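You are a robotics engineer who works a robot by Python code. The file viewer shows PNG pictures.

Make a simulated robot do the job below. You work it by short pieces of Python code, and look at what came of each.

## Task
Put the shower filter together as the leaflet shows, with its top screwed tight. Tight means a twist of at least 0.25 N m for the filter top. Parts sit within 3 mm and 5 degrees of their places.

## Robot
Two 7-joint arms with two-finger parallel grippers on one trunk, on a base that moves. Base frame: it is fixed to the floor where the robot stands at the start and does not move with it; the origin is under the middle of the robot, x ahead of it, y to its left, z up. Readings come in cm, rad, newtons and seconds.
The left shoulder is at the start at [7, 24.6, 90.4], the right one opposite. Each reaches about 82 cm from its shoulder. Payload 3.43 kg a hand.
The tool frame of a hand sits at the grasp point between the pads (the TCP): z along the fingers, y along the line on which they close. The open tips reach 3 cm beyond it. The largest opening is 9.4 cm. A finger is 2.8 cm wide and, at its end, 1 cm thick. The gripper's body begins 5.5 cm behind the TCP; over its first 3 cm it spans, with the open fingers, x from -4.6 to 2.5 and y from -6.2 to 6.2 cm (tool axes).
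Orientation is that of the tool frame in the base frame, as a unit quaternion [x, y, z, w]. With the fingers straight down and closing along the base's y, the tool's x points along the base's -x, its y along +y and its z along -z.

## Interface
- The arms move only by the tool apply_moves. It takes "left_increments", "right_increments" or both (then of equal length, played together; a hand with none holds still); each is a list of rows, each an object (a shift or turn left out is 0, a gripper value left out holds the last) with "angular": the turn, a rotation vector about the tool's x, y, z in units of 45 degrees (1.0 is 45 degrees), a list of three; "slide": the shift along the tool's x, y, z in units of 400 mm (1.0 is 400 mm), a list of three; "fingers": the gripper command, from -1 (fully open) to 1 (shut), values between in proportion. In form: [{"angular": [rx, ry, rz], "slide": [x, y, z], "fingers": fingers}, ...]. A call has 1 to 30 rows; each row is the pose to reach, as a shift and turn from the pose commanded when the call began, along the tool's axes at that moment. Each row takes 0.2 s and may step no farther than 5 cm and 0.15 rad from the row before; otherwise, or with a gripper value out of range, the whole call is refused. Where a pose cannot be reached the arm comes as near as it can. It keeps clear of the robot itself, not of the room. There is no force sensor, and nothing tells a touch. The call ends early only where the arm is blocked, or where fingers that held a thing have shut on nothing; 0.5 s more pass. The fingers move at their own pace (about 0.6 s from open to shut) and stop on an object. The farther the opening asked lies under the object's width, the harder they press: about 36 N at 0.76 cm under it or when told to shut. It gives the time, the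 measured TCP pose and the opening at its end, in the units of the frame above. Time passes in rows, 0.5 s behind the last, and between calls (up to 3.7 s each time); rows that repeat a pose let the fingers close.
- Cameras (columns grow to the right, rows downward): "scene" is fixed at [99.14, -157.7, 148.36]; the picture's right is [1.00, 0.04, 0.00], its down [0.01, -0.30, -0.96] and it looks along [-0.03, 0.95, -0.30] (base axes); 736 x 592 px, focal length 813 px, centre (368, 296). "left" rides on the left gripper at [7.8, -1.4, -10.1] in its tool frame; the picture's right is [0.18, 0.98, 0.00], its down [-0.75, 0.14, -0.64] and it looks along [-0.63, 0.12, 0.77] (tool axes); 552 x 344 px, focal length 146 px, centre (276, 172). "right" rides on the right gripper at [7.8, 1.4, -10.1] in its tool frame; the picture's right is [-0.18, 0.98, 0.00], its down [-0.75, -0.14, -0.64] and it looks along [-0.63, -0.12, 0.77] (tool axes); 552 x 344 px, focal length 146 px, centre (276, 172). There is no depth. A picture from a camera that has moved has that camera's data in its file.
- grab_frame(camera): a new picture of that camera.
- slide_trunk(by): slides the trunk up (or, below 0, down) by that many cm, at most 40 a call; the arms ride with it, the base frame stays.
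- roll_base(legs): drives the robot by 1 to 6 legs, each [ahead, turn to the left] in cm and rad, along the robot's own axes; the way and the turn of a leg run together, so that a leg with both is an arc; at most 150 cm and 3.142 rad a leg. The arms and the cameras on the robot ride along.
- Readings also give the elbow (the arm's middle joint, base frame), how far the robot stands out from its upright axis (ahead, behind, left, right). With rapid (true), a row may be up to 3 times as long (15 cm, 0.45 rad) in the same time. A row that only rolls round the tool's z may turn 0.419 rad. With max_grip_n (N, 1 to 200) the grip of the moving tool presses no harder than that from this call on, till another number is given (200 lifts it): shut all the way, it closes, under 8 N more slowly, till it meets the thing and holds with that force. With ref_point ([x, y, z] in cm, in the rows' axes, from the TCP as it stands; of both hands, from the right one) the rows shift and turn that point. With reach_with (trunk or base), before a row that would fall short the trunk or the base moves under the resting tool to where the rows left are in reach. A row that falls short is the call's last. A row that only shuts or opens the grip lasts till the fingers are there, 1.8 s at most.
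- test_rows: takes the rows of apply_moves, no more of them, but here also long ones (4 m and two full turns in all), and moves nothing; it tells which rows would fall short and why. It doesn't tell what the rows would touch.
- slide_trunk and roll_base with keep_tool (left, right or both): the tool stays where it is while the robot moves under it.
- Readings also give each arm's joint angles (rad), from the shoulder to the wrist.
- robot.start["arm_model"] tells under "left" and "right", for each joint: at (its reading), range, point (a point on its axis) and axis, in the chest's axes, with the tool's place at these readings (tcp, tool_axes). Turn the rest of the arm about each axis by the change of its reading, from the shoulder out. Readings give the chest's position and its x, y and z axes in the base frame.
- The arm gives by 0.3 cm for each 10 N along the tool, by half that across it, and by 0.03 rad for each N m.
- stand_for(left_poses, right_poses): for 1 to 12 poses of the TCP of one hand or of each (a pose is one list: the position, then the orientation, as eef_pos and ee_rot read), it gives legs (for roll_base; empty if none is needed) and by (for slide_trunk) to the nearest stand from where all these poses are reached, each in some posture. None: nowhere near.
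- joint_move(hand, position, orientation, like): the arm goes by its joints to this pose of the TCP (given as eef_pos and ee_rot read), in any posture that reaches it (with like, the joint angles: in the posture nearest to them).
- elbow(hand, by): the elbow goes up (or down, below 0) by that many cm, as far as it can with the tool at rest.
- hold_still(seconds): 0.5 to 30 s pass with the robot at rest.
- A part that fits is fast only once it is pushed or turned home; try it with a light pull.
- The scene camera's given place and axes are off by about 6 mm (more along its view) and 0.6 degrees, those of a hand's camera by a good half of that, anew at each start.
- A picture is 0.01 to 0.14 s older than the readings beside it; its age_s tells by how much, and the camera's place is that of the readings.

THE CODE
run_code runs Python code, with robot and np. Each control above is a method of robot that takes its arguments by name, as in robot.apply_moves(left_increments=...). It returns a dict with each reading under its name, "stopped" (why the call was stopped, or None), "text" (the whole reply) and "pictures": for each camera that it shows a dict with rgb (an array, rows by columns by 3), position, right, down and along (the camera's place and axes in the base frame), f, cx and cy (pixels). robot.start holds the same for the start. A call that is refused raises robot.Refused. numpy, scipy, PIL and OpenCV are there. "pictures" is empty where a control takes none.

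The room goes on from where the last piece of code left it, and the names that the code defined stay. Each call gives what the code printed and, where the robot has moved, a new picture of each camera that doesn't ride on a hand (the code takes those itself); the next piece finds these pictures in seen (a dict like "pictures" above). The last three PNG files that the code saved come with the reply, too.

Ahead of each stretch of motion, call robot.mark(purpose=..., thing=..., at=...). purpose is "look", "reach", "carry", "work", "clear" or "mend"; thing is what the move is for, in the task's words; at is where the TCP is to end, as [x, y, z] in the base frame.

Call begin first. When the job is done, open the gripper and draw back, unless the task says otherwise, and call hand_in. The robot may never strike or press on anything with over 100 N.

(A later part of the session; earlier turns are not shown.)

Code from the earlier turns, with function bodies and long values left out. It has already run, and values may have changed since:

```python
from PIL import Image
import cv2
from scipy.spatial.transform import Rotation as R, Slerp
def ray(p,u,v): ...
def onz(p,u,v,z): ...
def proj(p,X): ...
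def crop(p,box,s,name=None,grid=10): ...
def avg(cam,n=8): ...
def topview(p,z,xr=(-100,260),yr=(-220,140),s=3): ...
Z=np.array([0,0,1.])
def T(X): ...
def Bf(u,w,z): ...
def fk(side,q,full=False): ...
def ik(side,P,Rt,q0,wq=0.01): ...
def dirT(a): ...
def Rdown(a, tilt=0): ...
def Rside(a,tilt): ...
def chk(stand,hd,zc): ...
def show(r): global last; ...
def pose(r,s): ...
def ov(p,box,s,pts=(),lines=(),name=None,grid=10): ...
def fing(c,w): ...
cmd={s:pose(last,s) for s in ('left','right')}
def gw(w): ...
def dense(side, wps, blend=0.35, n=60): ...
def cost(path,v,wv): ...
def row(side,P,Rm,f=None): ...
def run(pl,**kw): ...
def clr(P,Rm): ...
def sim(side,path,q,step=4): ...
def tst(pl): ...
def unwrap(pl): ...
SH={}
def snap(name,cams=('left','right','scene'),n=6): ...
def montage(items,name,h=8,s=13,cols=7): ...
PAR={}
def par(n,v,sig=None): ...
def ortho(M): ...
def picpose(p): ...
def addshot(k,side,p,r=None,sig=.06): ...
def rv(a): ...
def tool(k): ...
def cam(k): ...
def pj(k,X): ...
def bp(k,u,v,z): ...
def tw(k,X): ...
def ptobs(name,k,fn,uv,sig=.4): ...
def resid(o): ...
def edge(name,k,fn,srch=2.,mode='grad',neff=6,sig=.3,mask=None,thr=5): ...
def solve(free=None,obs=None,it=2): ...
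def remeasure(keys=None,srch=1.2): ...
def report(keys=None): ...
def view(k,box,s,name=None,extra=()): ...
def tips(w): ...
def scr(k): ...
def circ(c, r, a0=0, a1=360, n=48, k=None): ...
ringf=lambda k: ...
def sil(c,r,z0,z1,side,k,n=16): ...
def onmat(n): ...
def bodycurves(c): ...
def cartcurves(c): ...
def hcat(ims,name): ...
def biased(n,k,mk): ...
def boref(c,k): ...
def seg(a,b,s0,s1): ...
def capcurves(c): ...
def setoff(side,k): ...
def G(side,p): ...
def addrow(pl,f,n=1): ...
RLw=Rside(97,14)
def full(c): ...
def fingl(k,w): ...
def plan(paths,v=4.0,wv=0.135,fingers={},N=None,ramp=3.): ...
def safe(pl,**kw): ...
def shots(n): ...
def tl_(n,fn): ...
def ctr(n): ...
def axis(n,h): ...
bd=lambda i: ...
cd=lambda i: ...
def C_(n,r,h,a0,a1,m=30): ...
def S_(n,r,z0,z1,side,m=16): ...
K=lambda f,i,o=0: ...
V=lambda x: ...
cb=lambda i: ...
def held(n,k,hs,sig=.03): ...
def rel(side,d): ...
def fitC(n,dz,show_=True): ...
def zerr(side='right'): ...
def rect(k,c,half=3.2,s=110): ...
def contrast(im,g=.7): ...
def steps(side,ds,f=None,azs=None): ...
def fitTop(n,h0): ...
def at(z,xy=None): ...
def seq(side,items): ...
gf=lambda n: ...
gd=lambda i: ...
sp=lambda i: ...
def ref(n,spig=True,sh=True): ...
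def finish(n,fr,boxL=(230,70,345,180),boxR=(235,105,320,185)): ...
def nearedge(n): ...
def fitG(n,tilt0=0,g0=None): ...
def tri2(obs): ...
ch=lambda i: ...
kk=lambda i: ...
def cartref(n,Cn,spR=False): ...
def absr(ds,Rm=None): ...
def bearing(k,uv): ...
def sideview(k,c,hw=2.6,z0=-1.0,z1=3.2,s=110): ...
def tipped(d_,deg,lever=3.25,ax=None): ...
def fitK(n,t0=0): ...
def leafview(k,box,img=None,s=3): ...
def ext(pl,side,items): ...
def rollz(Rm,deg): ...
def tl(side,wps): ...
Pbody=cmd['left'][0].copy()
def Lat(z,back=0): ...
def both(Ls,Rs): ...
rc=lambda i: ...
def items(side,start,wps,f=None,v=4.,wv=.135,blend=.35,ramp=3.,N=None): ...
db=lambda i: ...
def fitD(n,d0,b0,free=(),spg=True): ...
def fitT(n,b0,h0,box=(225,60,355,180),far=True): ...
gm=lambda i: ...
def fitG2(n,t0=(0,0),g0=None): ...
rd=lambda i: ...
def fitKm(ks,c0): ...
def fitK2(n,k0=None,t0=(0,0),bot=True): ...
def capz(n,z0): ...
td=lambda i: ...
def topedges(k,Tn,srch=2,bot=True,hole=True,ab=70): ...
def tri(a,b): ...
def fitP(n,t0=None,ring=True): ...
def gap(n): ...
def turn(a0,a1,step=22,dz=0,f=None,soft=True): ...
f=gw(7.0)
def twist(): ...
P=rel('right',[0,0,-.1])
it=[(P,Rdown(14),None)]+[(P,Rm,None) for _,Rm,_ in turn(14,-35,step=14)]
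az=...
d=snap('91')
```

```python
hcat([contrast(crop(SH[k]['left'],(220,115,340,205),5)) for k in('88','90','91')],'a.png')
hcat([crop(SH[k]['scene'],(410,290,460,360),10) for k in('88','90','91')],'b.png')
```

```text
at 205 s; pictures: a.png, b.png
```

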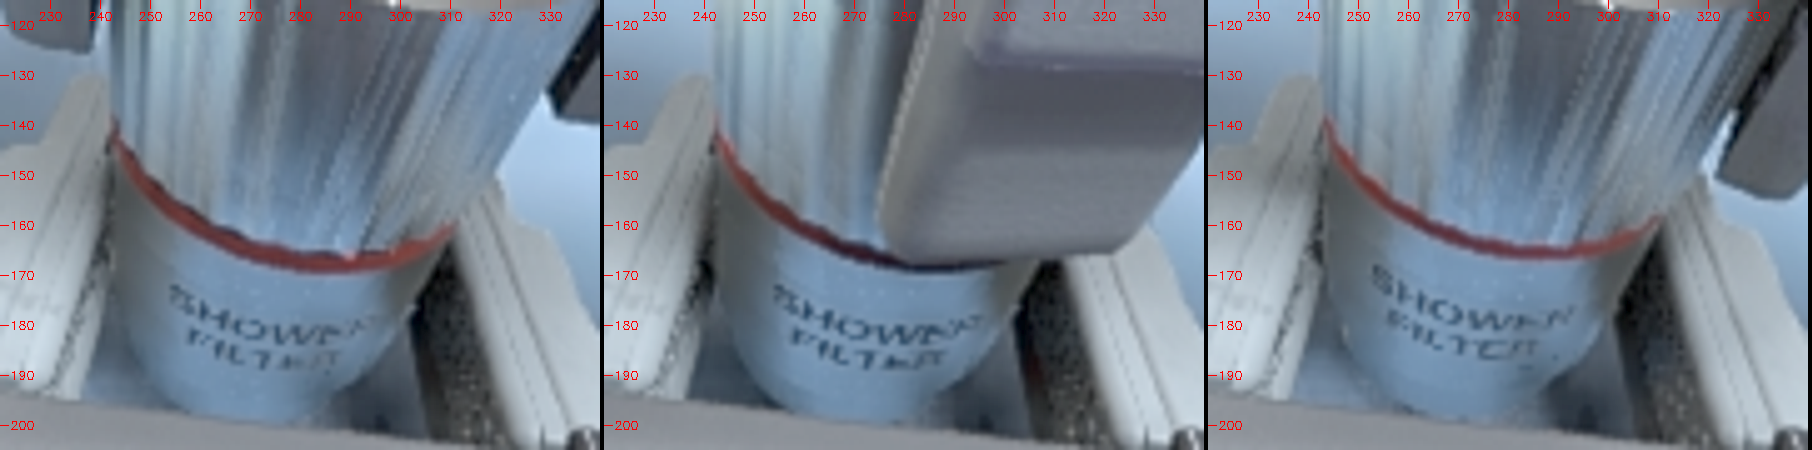

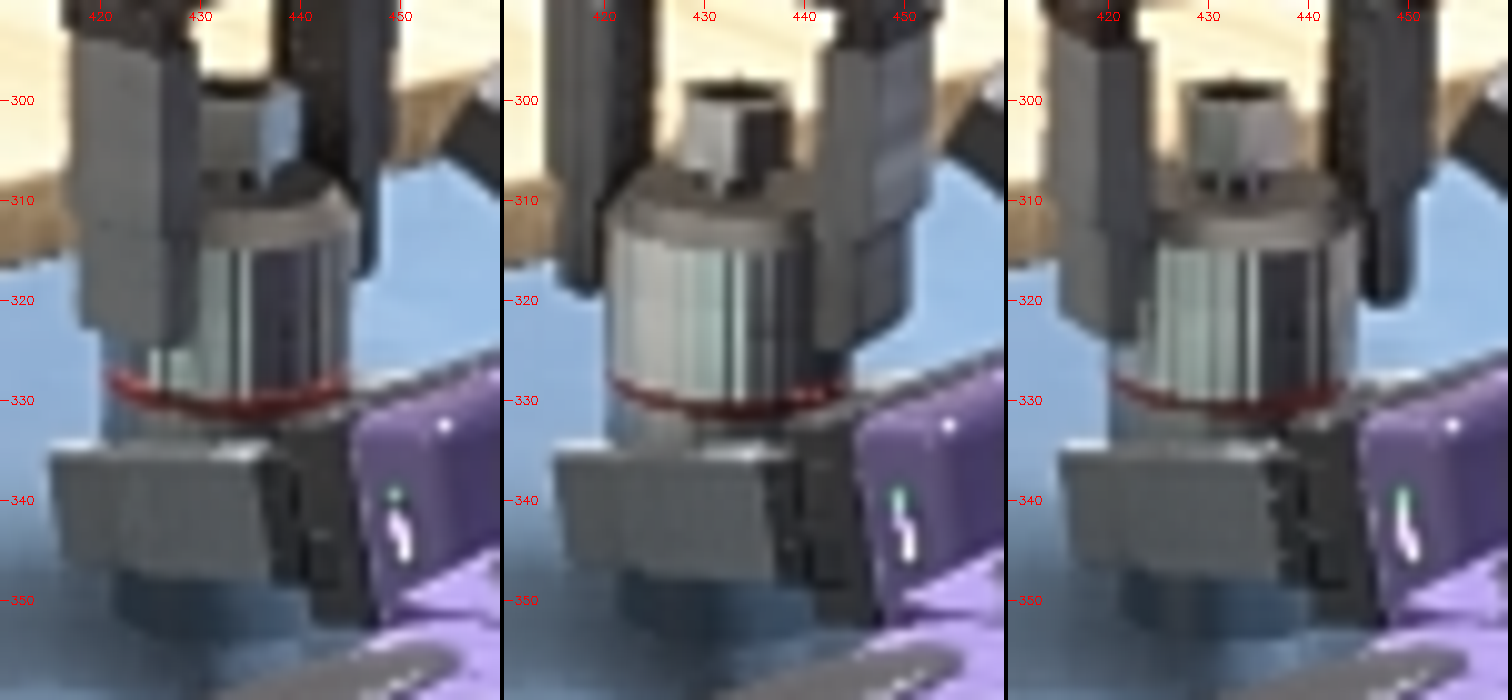

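```python
P=cmd['right'][0]
Rs=[(P,Rdown(az),1.),(P,Rdown(az),1.),(P,Rdown(az-1.5),1.),(P,Rdown(az-3),1.),(P,Rdown(az-4),1.)];az-=4
run(both([(*cmd['left'],1.)]*len(Rs),Rs),max_grip_n=200);twist()
d=snap('92')
hcat([contrast(crop(SH[k]['left'],(220,115,340,205),5)) for k in('91','92')]+[crop(SH[k]['right'],(250,140,305,205),7) for k in('91','92')],'a.png')
```

```text
t 206.8 stopped None
 chest T [ 74.514 -32.972 100.38 ] hd 116.34 odo [150.06, -12.9, 2.708] out [61.0, 27.2, 31.8, 46.0]
  left [63.315 20.787 83.01 ] w 5.69 q [1.213, 0.148, 1.513, 1.737, -0.562, 1.491, 1.112] elb [ 36. -14.  90.]
  right [63.048 22.088 89.75 ] w 5.89 q [1.607, 0.607, 1.751, 1.538, 0.806, 2.211, 0.935] elb [ 95.  13. 102.]
  err left [ 0.173 -0.057 -0.025] [-0.011  0.004  0.001]
  err right [-0.102  0.078  0.13 ] [ 0.003  0.005 -0.006]
  twist about vertical right/left [ 0.006 -0.011]
at 207 s; pictures: scene, a.png
```

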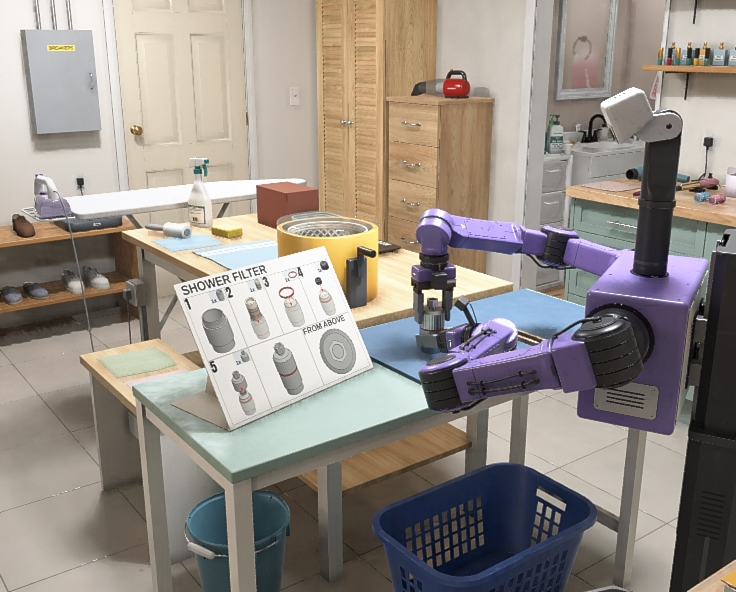

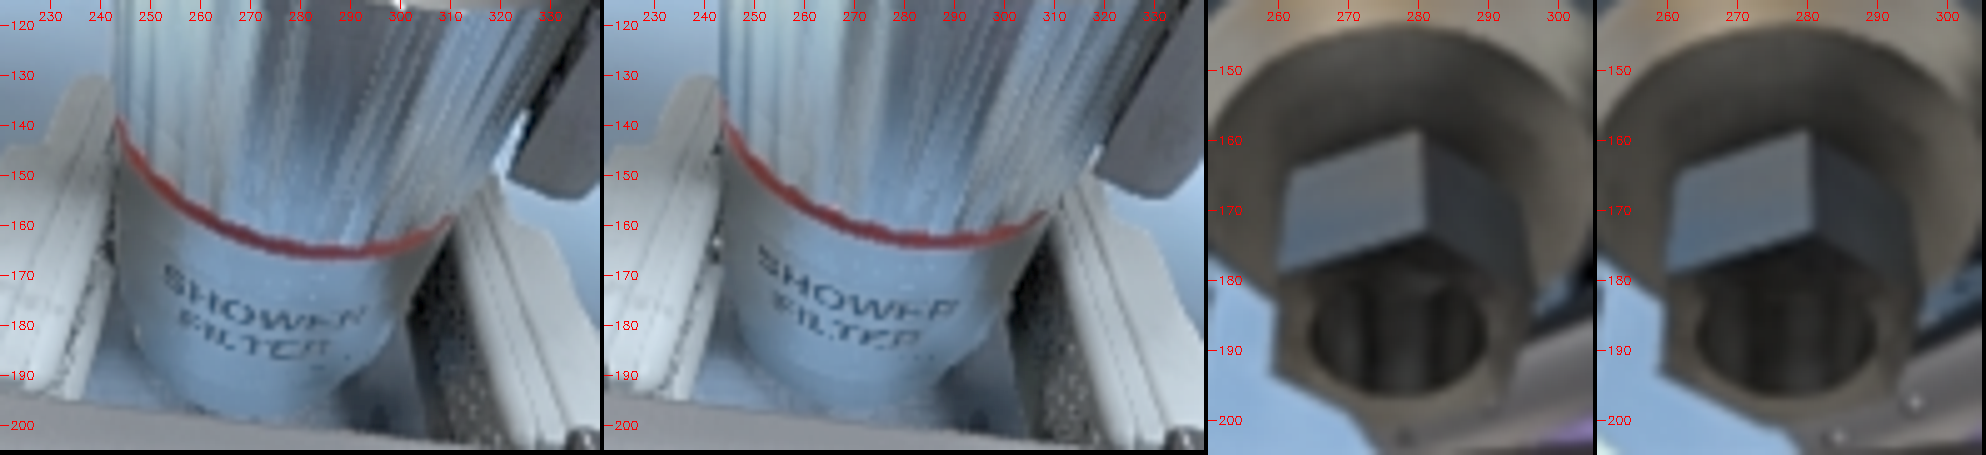

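```python
def fitA(n,a0,gz=.35,hole=True):
    # whole filter: origin at shoulder
    shots(n);L,Rr,S='L'+n,'R'+n,'S'+n;An='A'+n
    par(An,a0,[.4,.4,.1,.05,.05])
    H=lambda i:(lambda:gz+td(i))
    edge('red',L,C_(An,K(gd,1),V(gz/2),-60,60),4,mode='red',thr=15)
    edge('ts',L,C_(An,K(td,0),H(1),-50,50),3,thr=3);edge('tf',L,C_(An,K(td,2),H(3),-60,60),3,thr=3)
    edge('ts',Rr,C_(An,K(td,0),H(1),-70,70),2.5,thr=3);edge('tf',Rr,C_(An,K(td,2),H(3),-80,80),2.5,thr=3)
    if hole: edge('th',Rr,C_(An,K(td,4),H(5),-180,180),2.5)
    edge('red',Rr,C_(An,K(gd,1),V(gz/2),-50,50),2.5,mode='red',thr=8)
    finish(n,[An,'sh_'+L,'sh_'+Rr],(215,40,360,205),(235,95,320,205))
    Pl,Rl=tool(L);P,Rt=tool(Rr)
    print(n,PAR[An],'foot',axis(An,-5.87),'in left',Rl.T@(axis(An,-2.2)-Pl),'in right',Rt.T@(axis(An,2.7)-P))
fitA('88',PAR['Gs'],.47);fitA('91',PAR['Gs']+[0,.25,0,0,-.03]);fitA('92',PAR['Gs']+[-.05,.5,0,0,-.08])
hcat([crop(SH[k]['scene'],(405,285,465,365),10) for k in('88','91','92')],'b.png')
```

```text
red@L88 n29 m0.12 s0.15; ts@L88 n29 m-0.32 s0.31; tf@L88 n29 m0.08 s0.13; ts@R88 n28 m-0.01 s0.27; tf@R88 n28 m-0.13 s0.16; th@R88 n27 m0.05 s0.30; red@R88 n28 m0.09 s0.24; 
88 [63.1   21.927 85.094  0.006  0.003] foot [63.067 21.907 79.224] in left [ 0.196 -0.038  1.108] in right [-0.007 -0.011  2.129]
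red@L91 n29 m0.04 s0.15; ts@L91 n30 m-0.14 s0.44; tf@L91 n30 m0.07 s0.28; ts@R91 n29 m-0.03 s0.28; tf@R91 n29 m-0.14 s0.18; th@R91 n27 m0.09 s0.34; red@R91 n24 m0.04 s0.27; 
91 [63.095 22.144 85.023  0.004  0.001] foot [63.074 22.138 79.153] in left [0.23  0.019 1.346] in right [ 0.144 -0.005  1.96 ]
red@L92 n28 m-0.45 s0.43; ts@L92 n18 m0.63 s0.55; tf@L92 n2 m-0.75 s0.14; ts@R92 n28 m0.14 s0.32; tf@R92 n29 m0.13 s0.15; th@R92 n21 m0.17 s0.22; red@R92 n24 m-0.43 s0.15; 
92 [63.102 22.342 84.957 -0.011 -0.023] foot [63.169 22.475 79.087] in left [0.122 0.029 1.797] in right [0.142 0.002 2.028]
at 207 s; pictures: a.png, b.png
```

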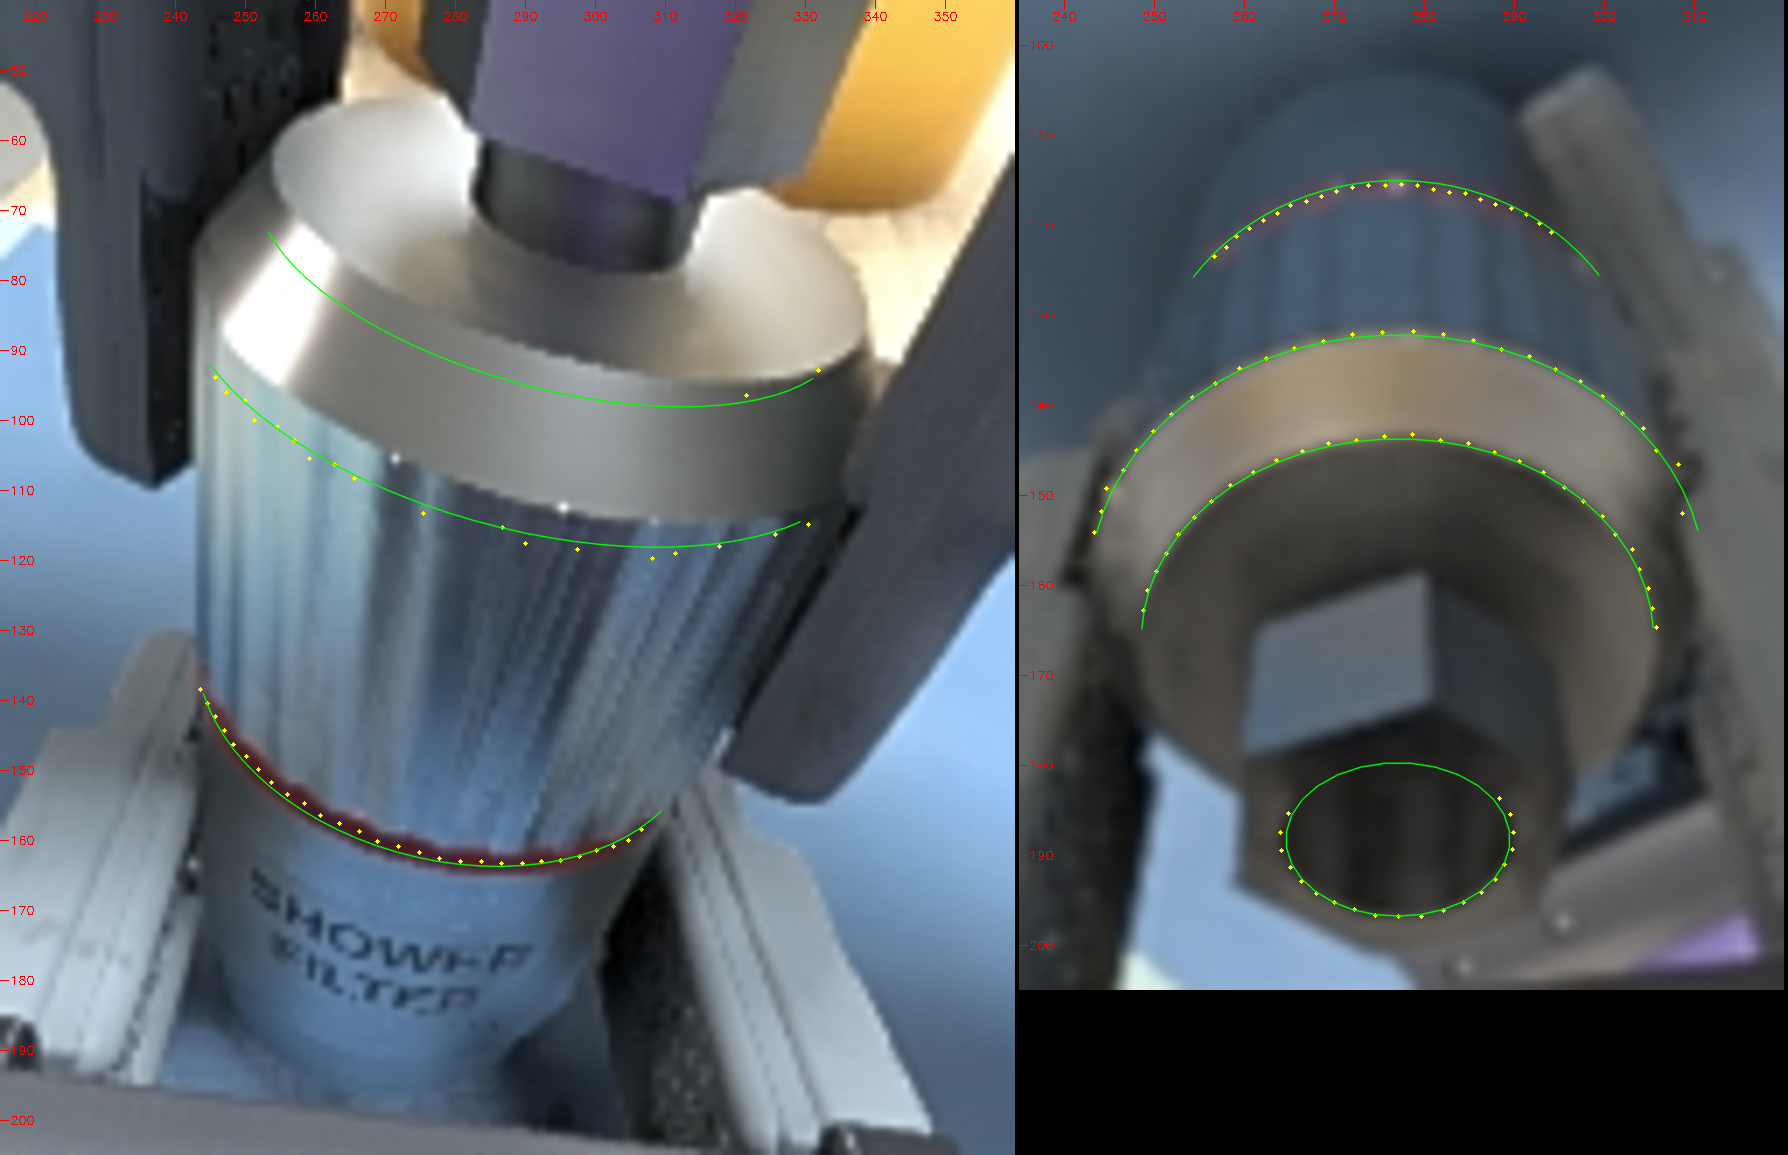

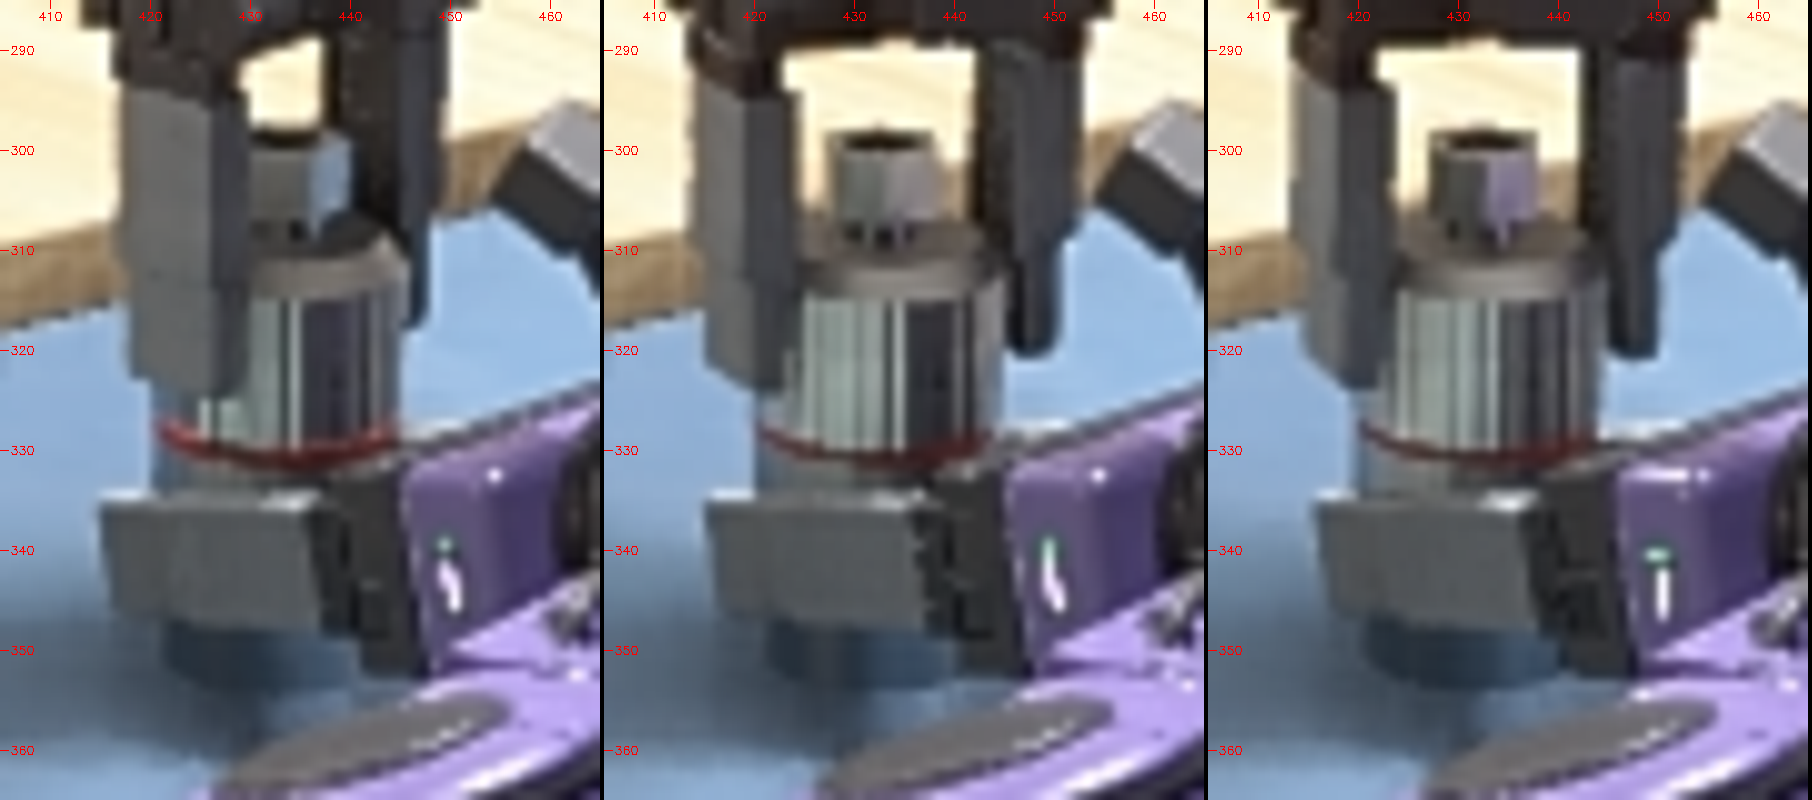

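```python
P=rel('right',[0,0,-.3])
run(seq('right',[(P,Rdown(az-.5),None),(P,Rdown(az-2),None),(P,Rdown(az-4),None)]));az-=4;twist()
d=snap('93')
hcat([contrast(crop(SH[k]['left'],(220,115,340,205),5)) for k in('92','93')]+[crop(SH[k]['right'],(250,140,305,205),7) for k in('92','93')],'a.png')
Image.fromarray(np.vstack([SH['90']['left']['rgb'],SH['93']['left']['rgb']])).resize((1104,1376)).save('b.png')
```

```text
t 207.9 stopped None
 chest T [ 74.398 -32.957 100.45 ] hd 116.35 odo [150.06, -12.9, 2.71] out [60.4, 27.2, 31.8, 46.0]
  left [63.327 20.803 83.   ] w 5.67 q [1.213, 0.147, 1.513, 1.733, -0.559, 1.485, 1.112] elb [ 36. -14.  90.]
  right [63.088 21.979 89.64 ] w 5.86 q [1.599, 0.607, 1.759, 1.541, 0.798, 2.215, 1.0] elb [ 95.  13. 102.]
  err left [ 0.185 -0.041 -0.035] [-0.012  0.004  0.003]
  err right [-0.062 -0.031  0.32 ] [ 0.005  0.004 -0.012]
  twist about vertical right/left [ 0.012 -0.013]
at 208 s; pictures: scene, a.png, b.png
```

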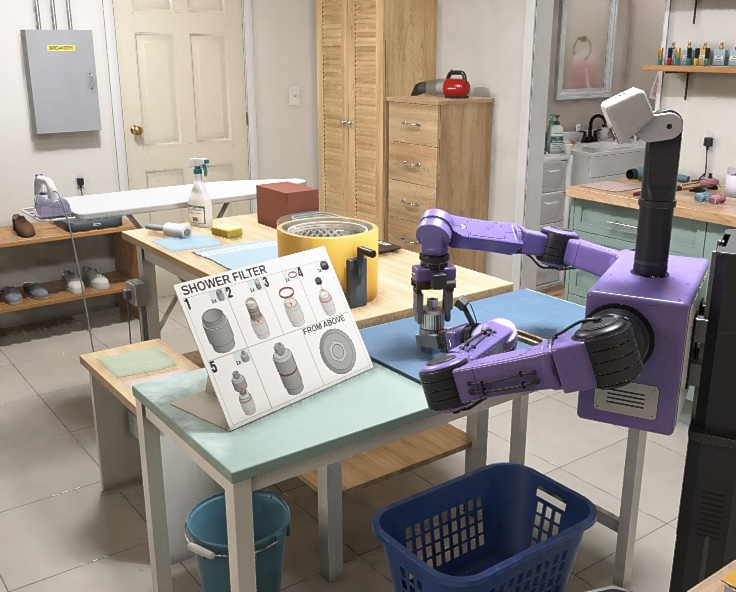

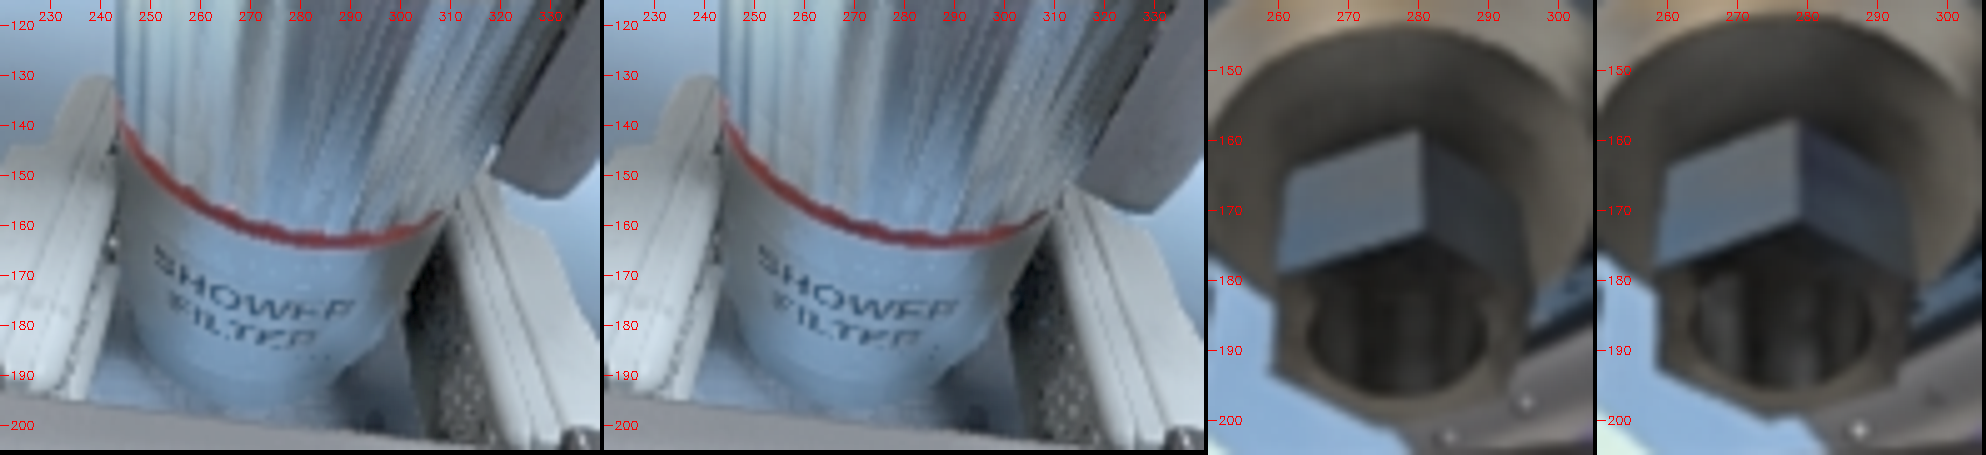

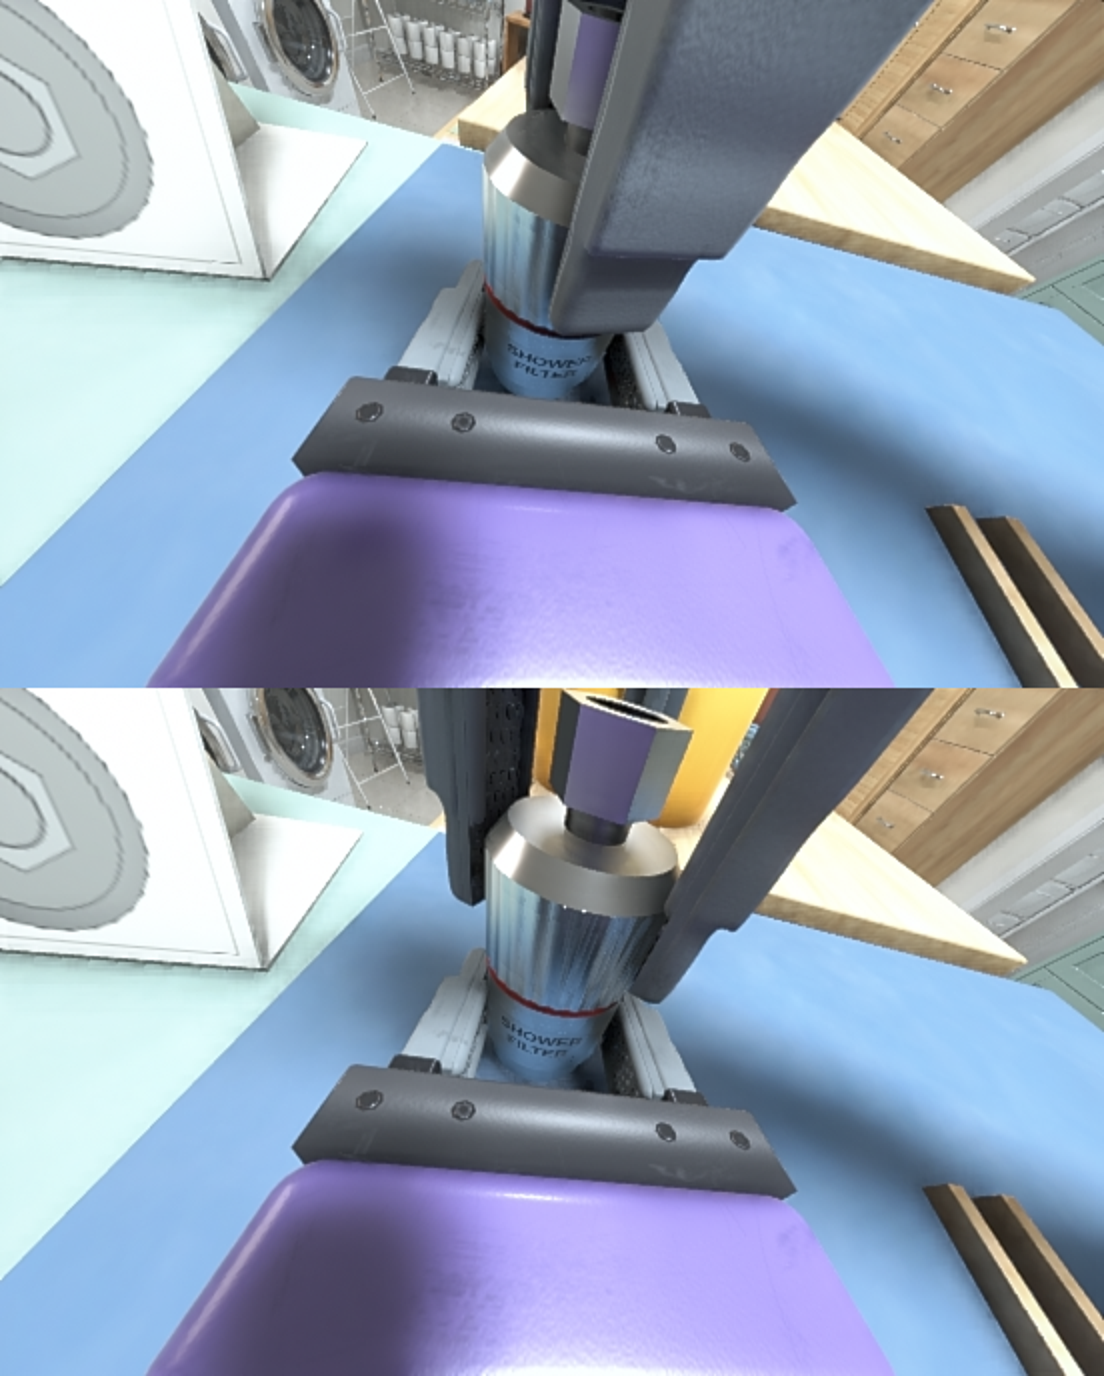

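```python
P=rel('right',[0,0,.15])
run(seq('right',[(P,Rdown(az-1),None),(P,Rdown(az-2.5),None)]));az-=2.5;twist()
d=snap('94')
robot.mark(purpose='clear',thing='filter top',at=[float(x) for x in rel('right',[0,0,.1])])
run(seq('right',[(rel('right',[0,0,.1]),Rdown(az),gw(8.0))]));twist()
d=snap('95')
def camrot(a,b,cam_,mask):
    A,B=[cv2.cvtColor(SH[k][cam_]['rgb'],cv2.COLOR_RGB2GRAY) for k in(a,b)]
    p=cv2.goodFeaturesToTrack(A,80,.02,4,mask=mask);q,st,_=cv2.calcOpticalFlowPyrLK(A,B,p,None,winSize=(15,15));p,q=p[st[:,0]==1,0],q[st[:,0]==1,0]
    n=lambda x:(lambda v:v/np.linalg.norm(v,axis=1)[:,None])(np.c_[(x-[276,172])/146,np.ones(len(x))])
    w=np.ones(len(p))
    for _ in range(4):
        r,_=R.align_vectors(n(p),n(q),w);e=np.linalg.norm(r.apply(n(q))-n(p),axis=1);w=1/(1+(e/.0007)**2)
    pic=SH[a][cam_];M=np.stack([pic['right'],pic['down'],pic['along']],1);return M@r.as_rotvec()
m=np.zeros((344,552),np.uint8);m[3:55,125:200]=255;m[3:110,475:548]=255
for k in('90','91','92','93','94'): print(k,'left yaw against released', round(camrot('95',k,'left',m)[2],4))
hcat([contrast(crop(SH[k]['left'],(220,115,340,205),5)) for k in('93','95')]+[crop(SH[k]['right'],(250,140,305,205),7) for k in('93','94')],'a.png')
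```

```text
t 208.6 stopped None
 chest T [ 74.39  -32.951 100.45 ] hd 116.35 odo [150.06, -12.9, 2.708] out [60.0, 27.2, 31.8, 46.0]
  left [63.333 20.811 83.01 ] w 5.67 q [1.215, 0.147, 1.513, 1.733, -0.557, 1.485, 1.108] elb [ 36. -14.  90.]
  right [63.082 21.971 89.63 ] w 5.82 q [1.595, 0.607, 1.765, 1.541, 0.792, 2.218, 1.04] elb [ 95.  13. 102.]
  err left [ 0.191 -0.033 -0.025] [-0.014  0.004  0.005]
  err right [-0.068 -0.039  0.16 ] [ 0.005  0.006 -0.015]
  twist about vertical right/left [ 0.015 -0.015]
t 209.5 stopped None
 chest T [ 74.506 -32.902 100.47 ] hd 116.33 odo [150.07, -12.9, 2.708] out [59.9, 27.2, 31.7, 46.0]
  left [63.315 20.851 83.   ] w 5.67 q [1.215, 0.143, 1.513, 1.731, -0.562, 1.497, 1.112] elb [ 36. -14.  90.]
  right [63.179 21.996 89.57 ] w 8.03 q [1.597, 0.607, 1.763, 1.539, 0.791, 2.227, 1.049] elb [ 95.  13. 102.]
  err left [ 0.173  0.007 -0.035] [-0.006  0.004 -0.003]
  err right [ 0.029 -0.014  0.   ] [-0.     0.003  0.003]
  twist about vertical right/left [-0.003 -0.005]
90 left yaw against released 0.0048
91 left yaw against released -0.0064
92 left yaw against released -0.0056
93 left yaw against released -0.009
94 left yaw against released -0.0095
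at 210 s; pictures: scene, a.png
```

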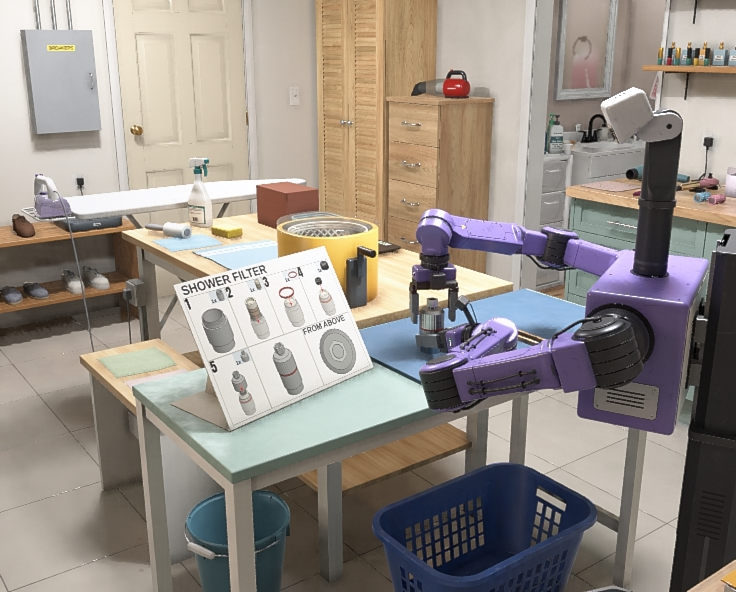

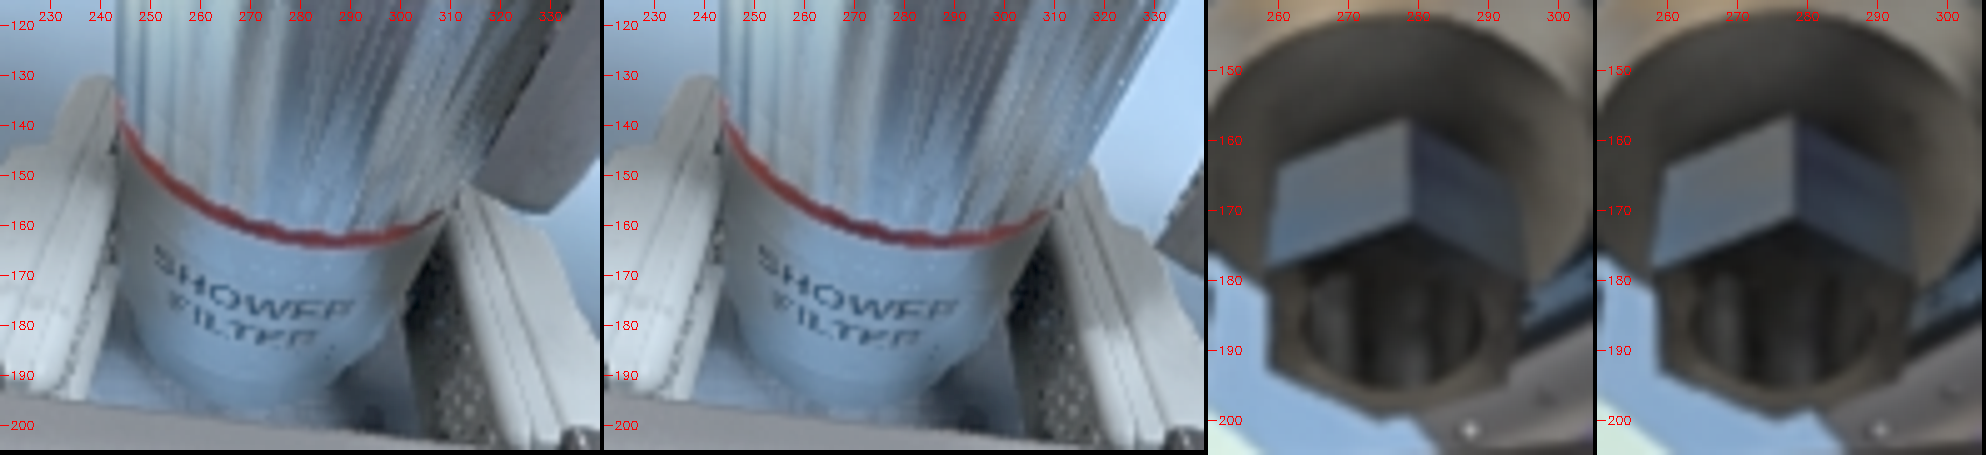

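```python
Pl=Pbody-9*RLw[:,2]+1.5*Z;Pr=rel('right',[2,-1,14])
robot.mark(purpose='clear',thing='shower filter',at=[float(x) for x in Pr])
Rr_=cmd['right'][1]
Rs=items('right',cmd['right'],[(rel('right',[0,0,9]),Rr_),(Pr,Rr_)],-1.,v=3,N=8)
Ls=[(*cmd['left'],gw(7.6)),(*cmd['left'],-1.)]+items('left',cmd['left'],[(Pbody-4.5*RLw[:,2],RLw),(Pl,RLw)],-1.,v=3,N=6)
print(len(Rs),len(Ls))
safe(both(Ls,Rs))
d=snap('96')
hcat([crop(d['left'],(225,30,345,170),6),crop(d['right'],(235,60,320,150),7),crop(d['scene'],(405,285,465,365),9)],'a.png')
hcat([crop(SH[k]['scene'],(150,200,620,450),2,grid=0) for k in('6','96')],'b.png')
```

```text
8 8
{'left_increments': 8, 'right_increments': 8} every row is in reach
t 211.7 stopped None
 chest T [ 74.483 -32.883 100.47 ] hd 116.34 odo [150.06, -12.9, 2.708] out [58.3, 27.2, 34.3, 45.1]
  left [64.347 12.094 86.63 ] w 9.42 q [1.312, 0.216, 1.463, 2.079, -0.651, 1.866, 0.991] elb [ 34. -14.  93.]
  right [ 65.106  21.06  103.6  ] w 9.4 q [1.948, 0.579, 1.677, 1.414, 0.871, 2.489, 0.831] elb [ 95.  12. 110.]
  err left [ 0.141 -0.082 -0.082] [ 0.002  0.001 -0.003]
  err right [-0.044  0.05   0.03 ] [-0.002  0.004  0.   ]
at 212 s; pictures: scene, a.png, b.png
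```

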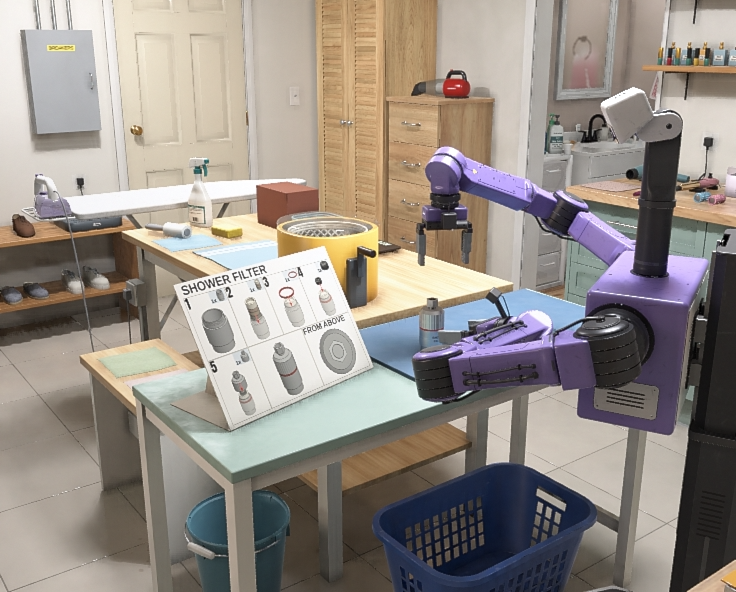

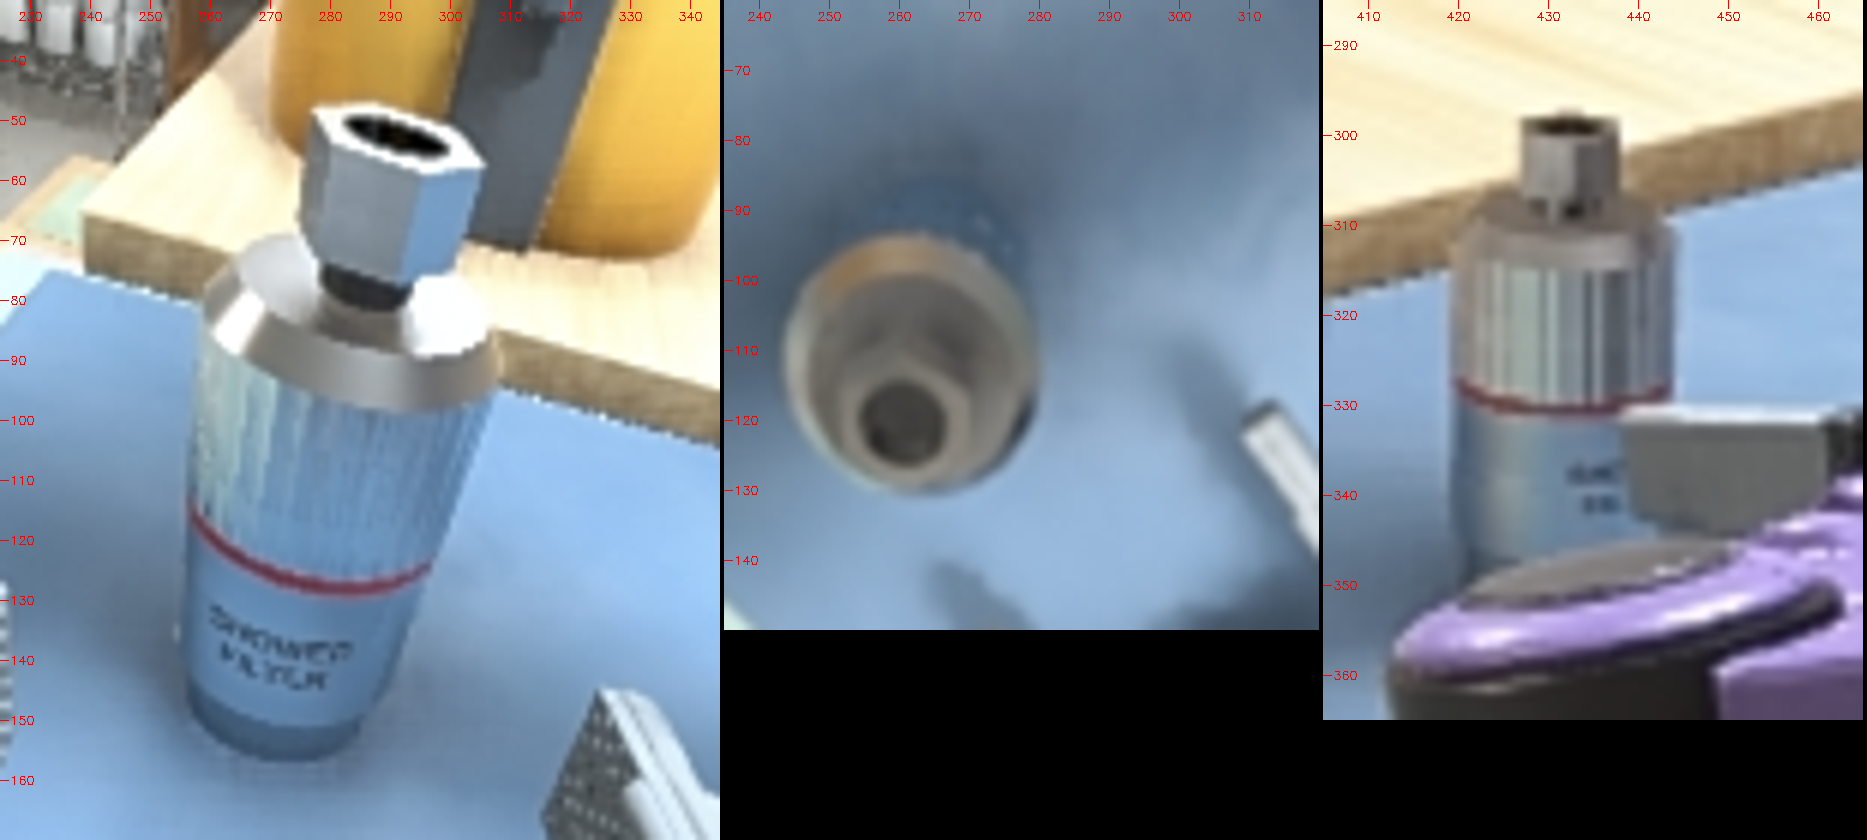

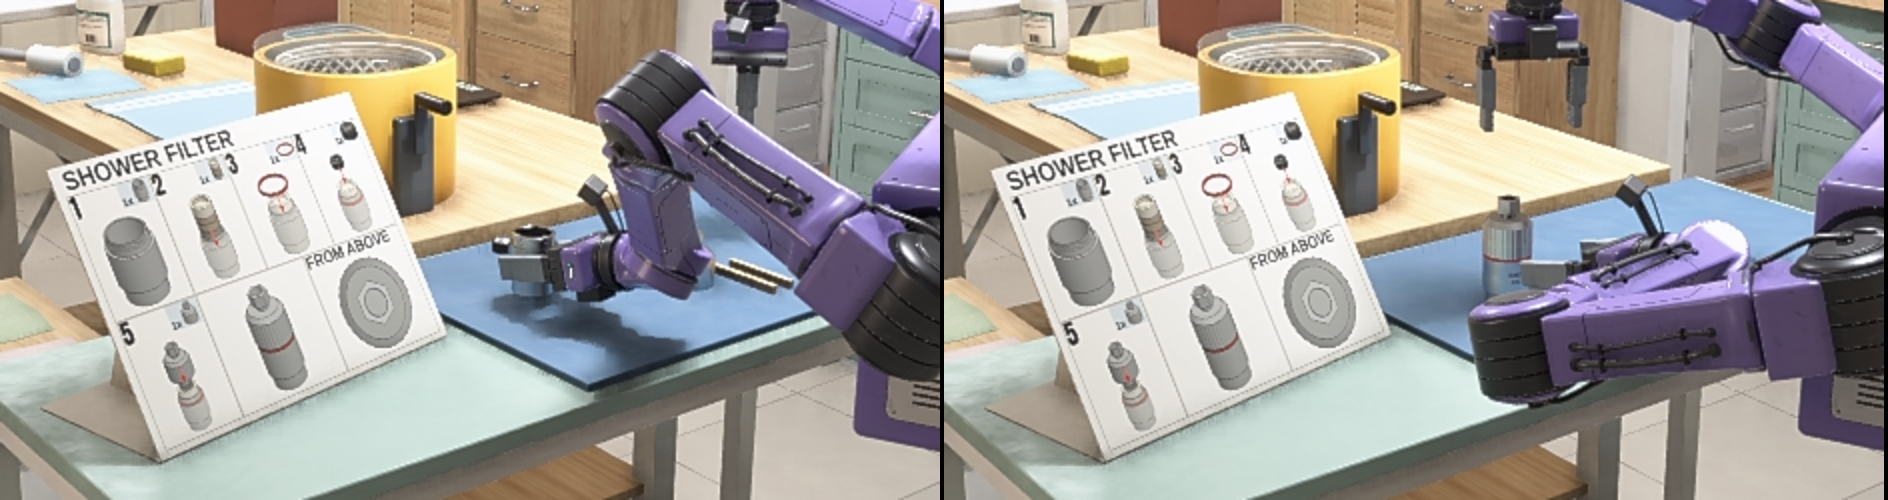

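Request:
hand_in()

```text
Handed in.
```

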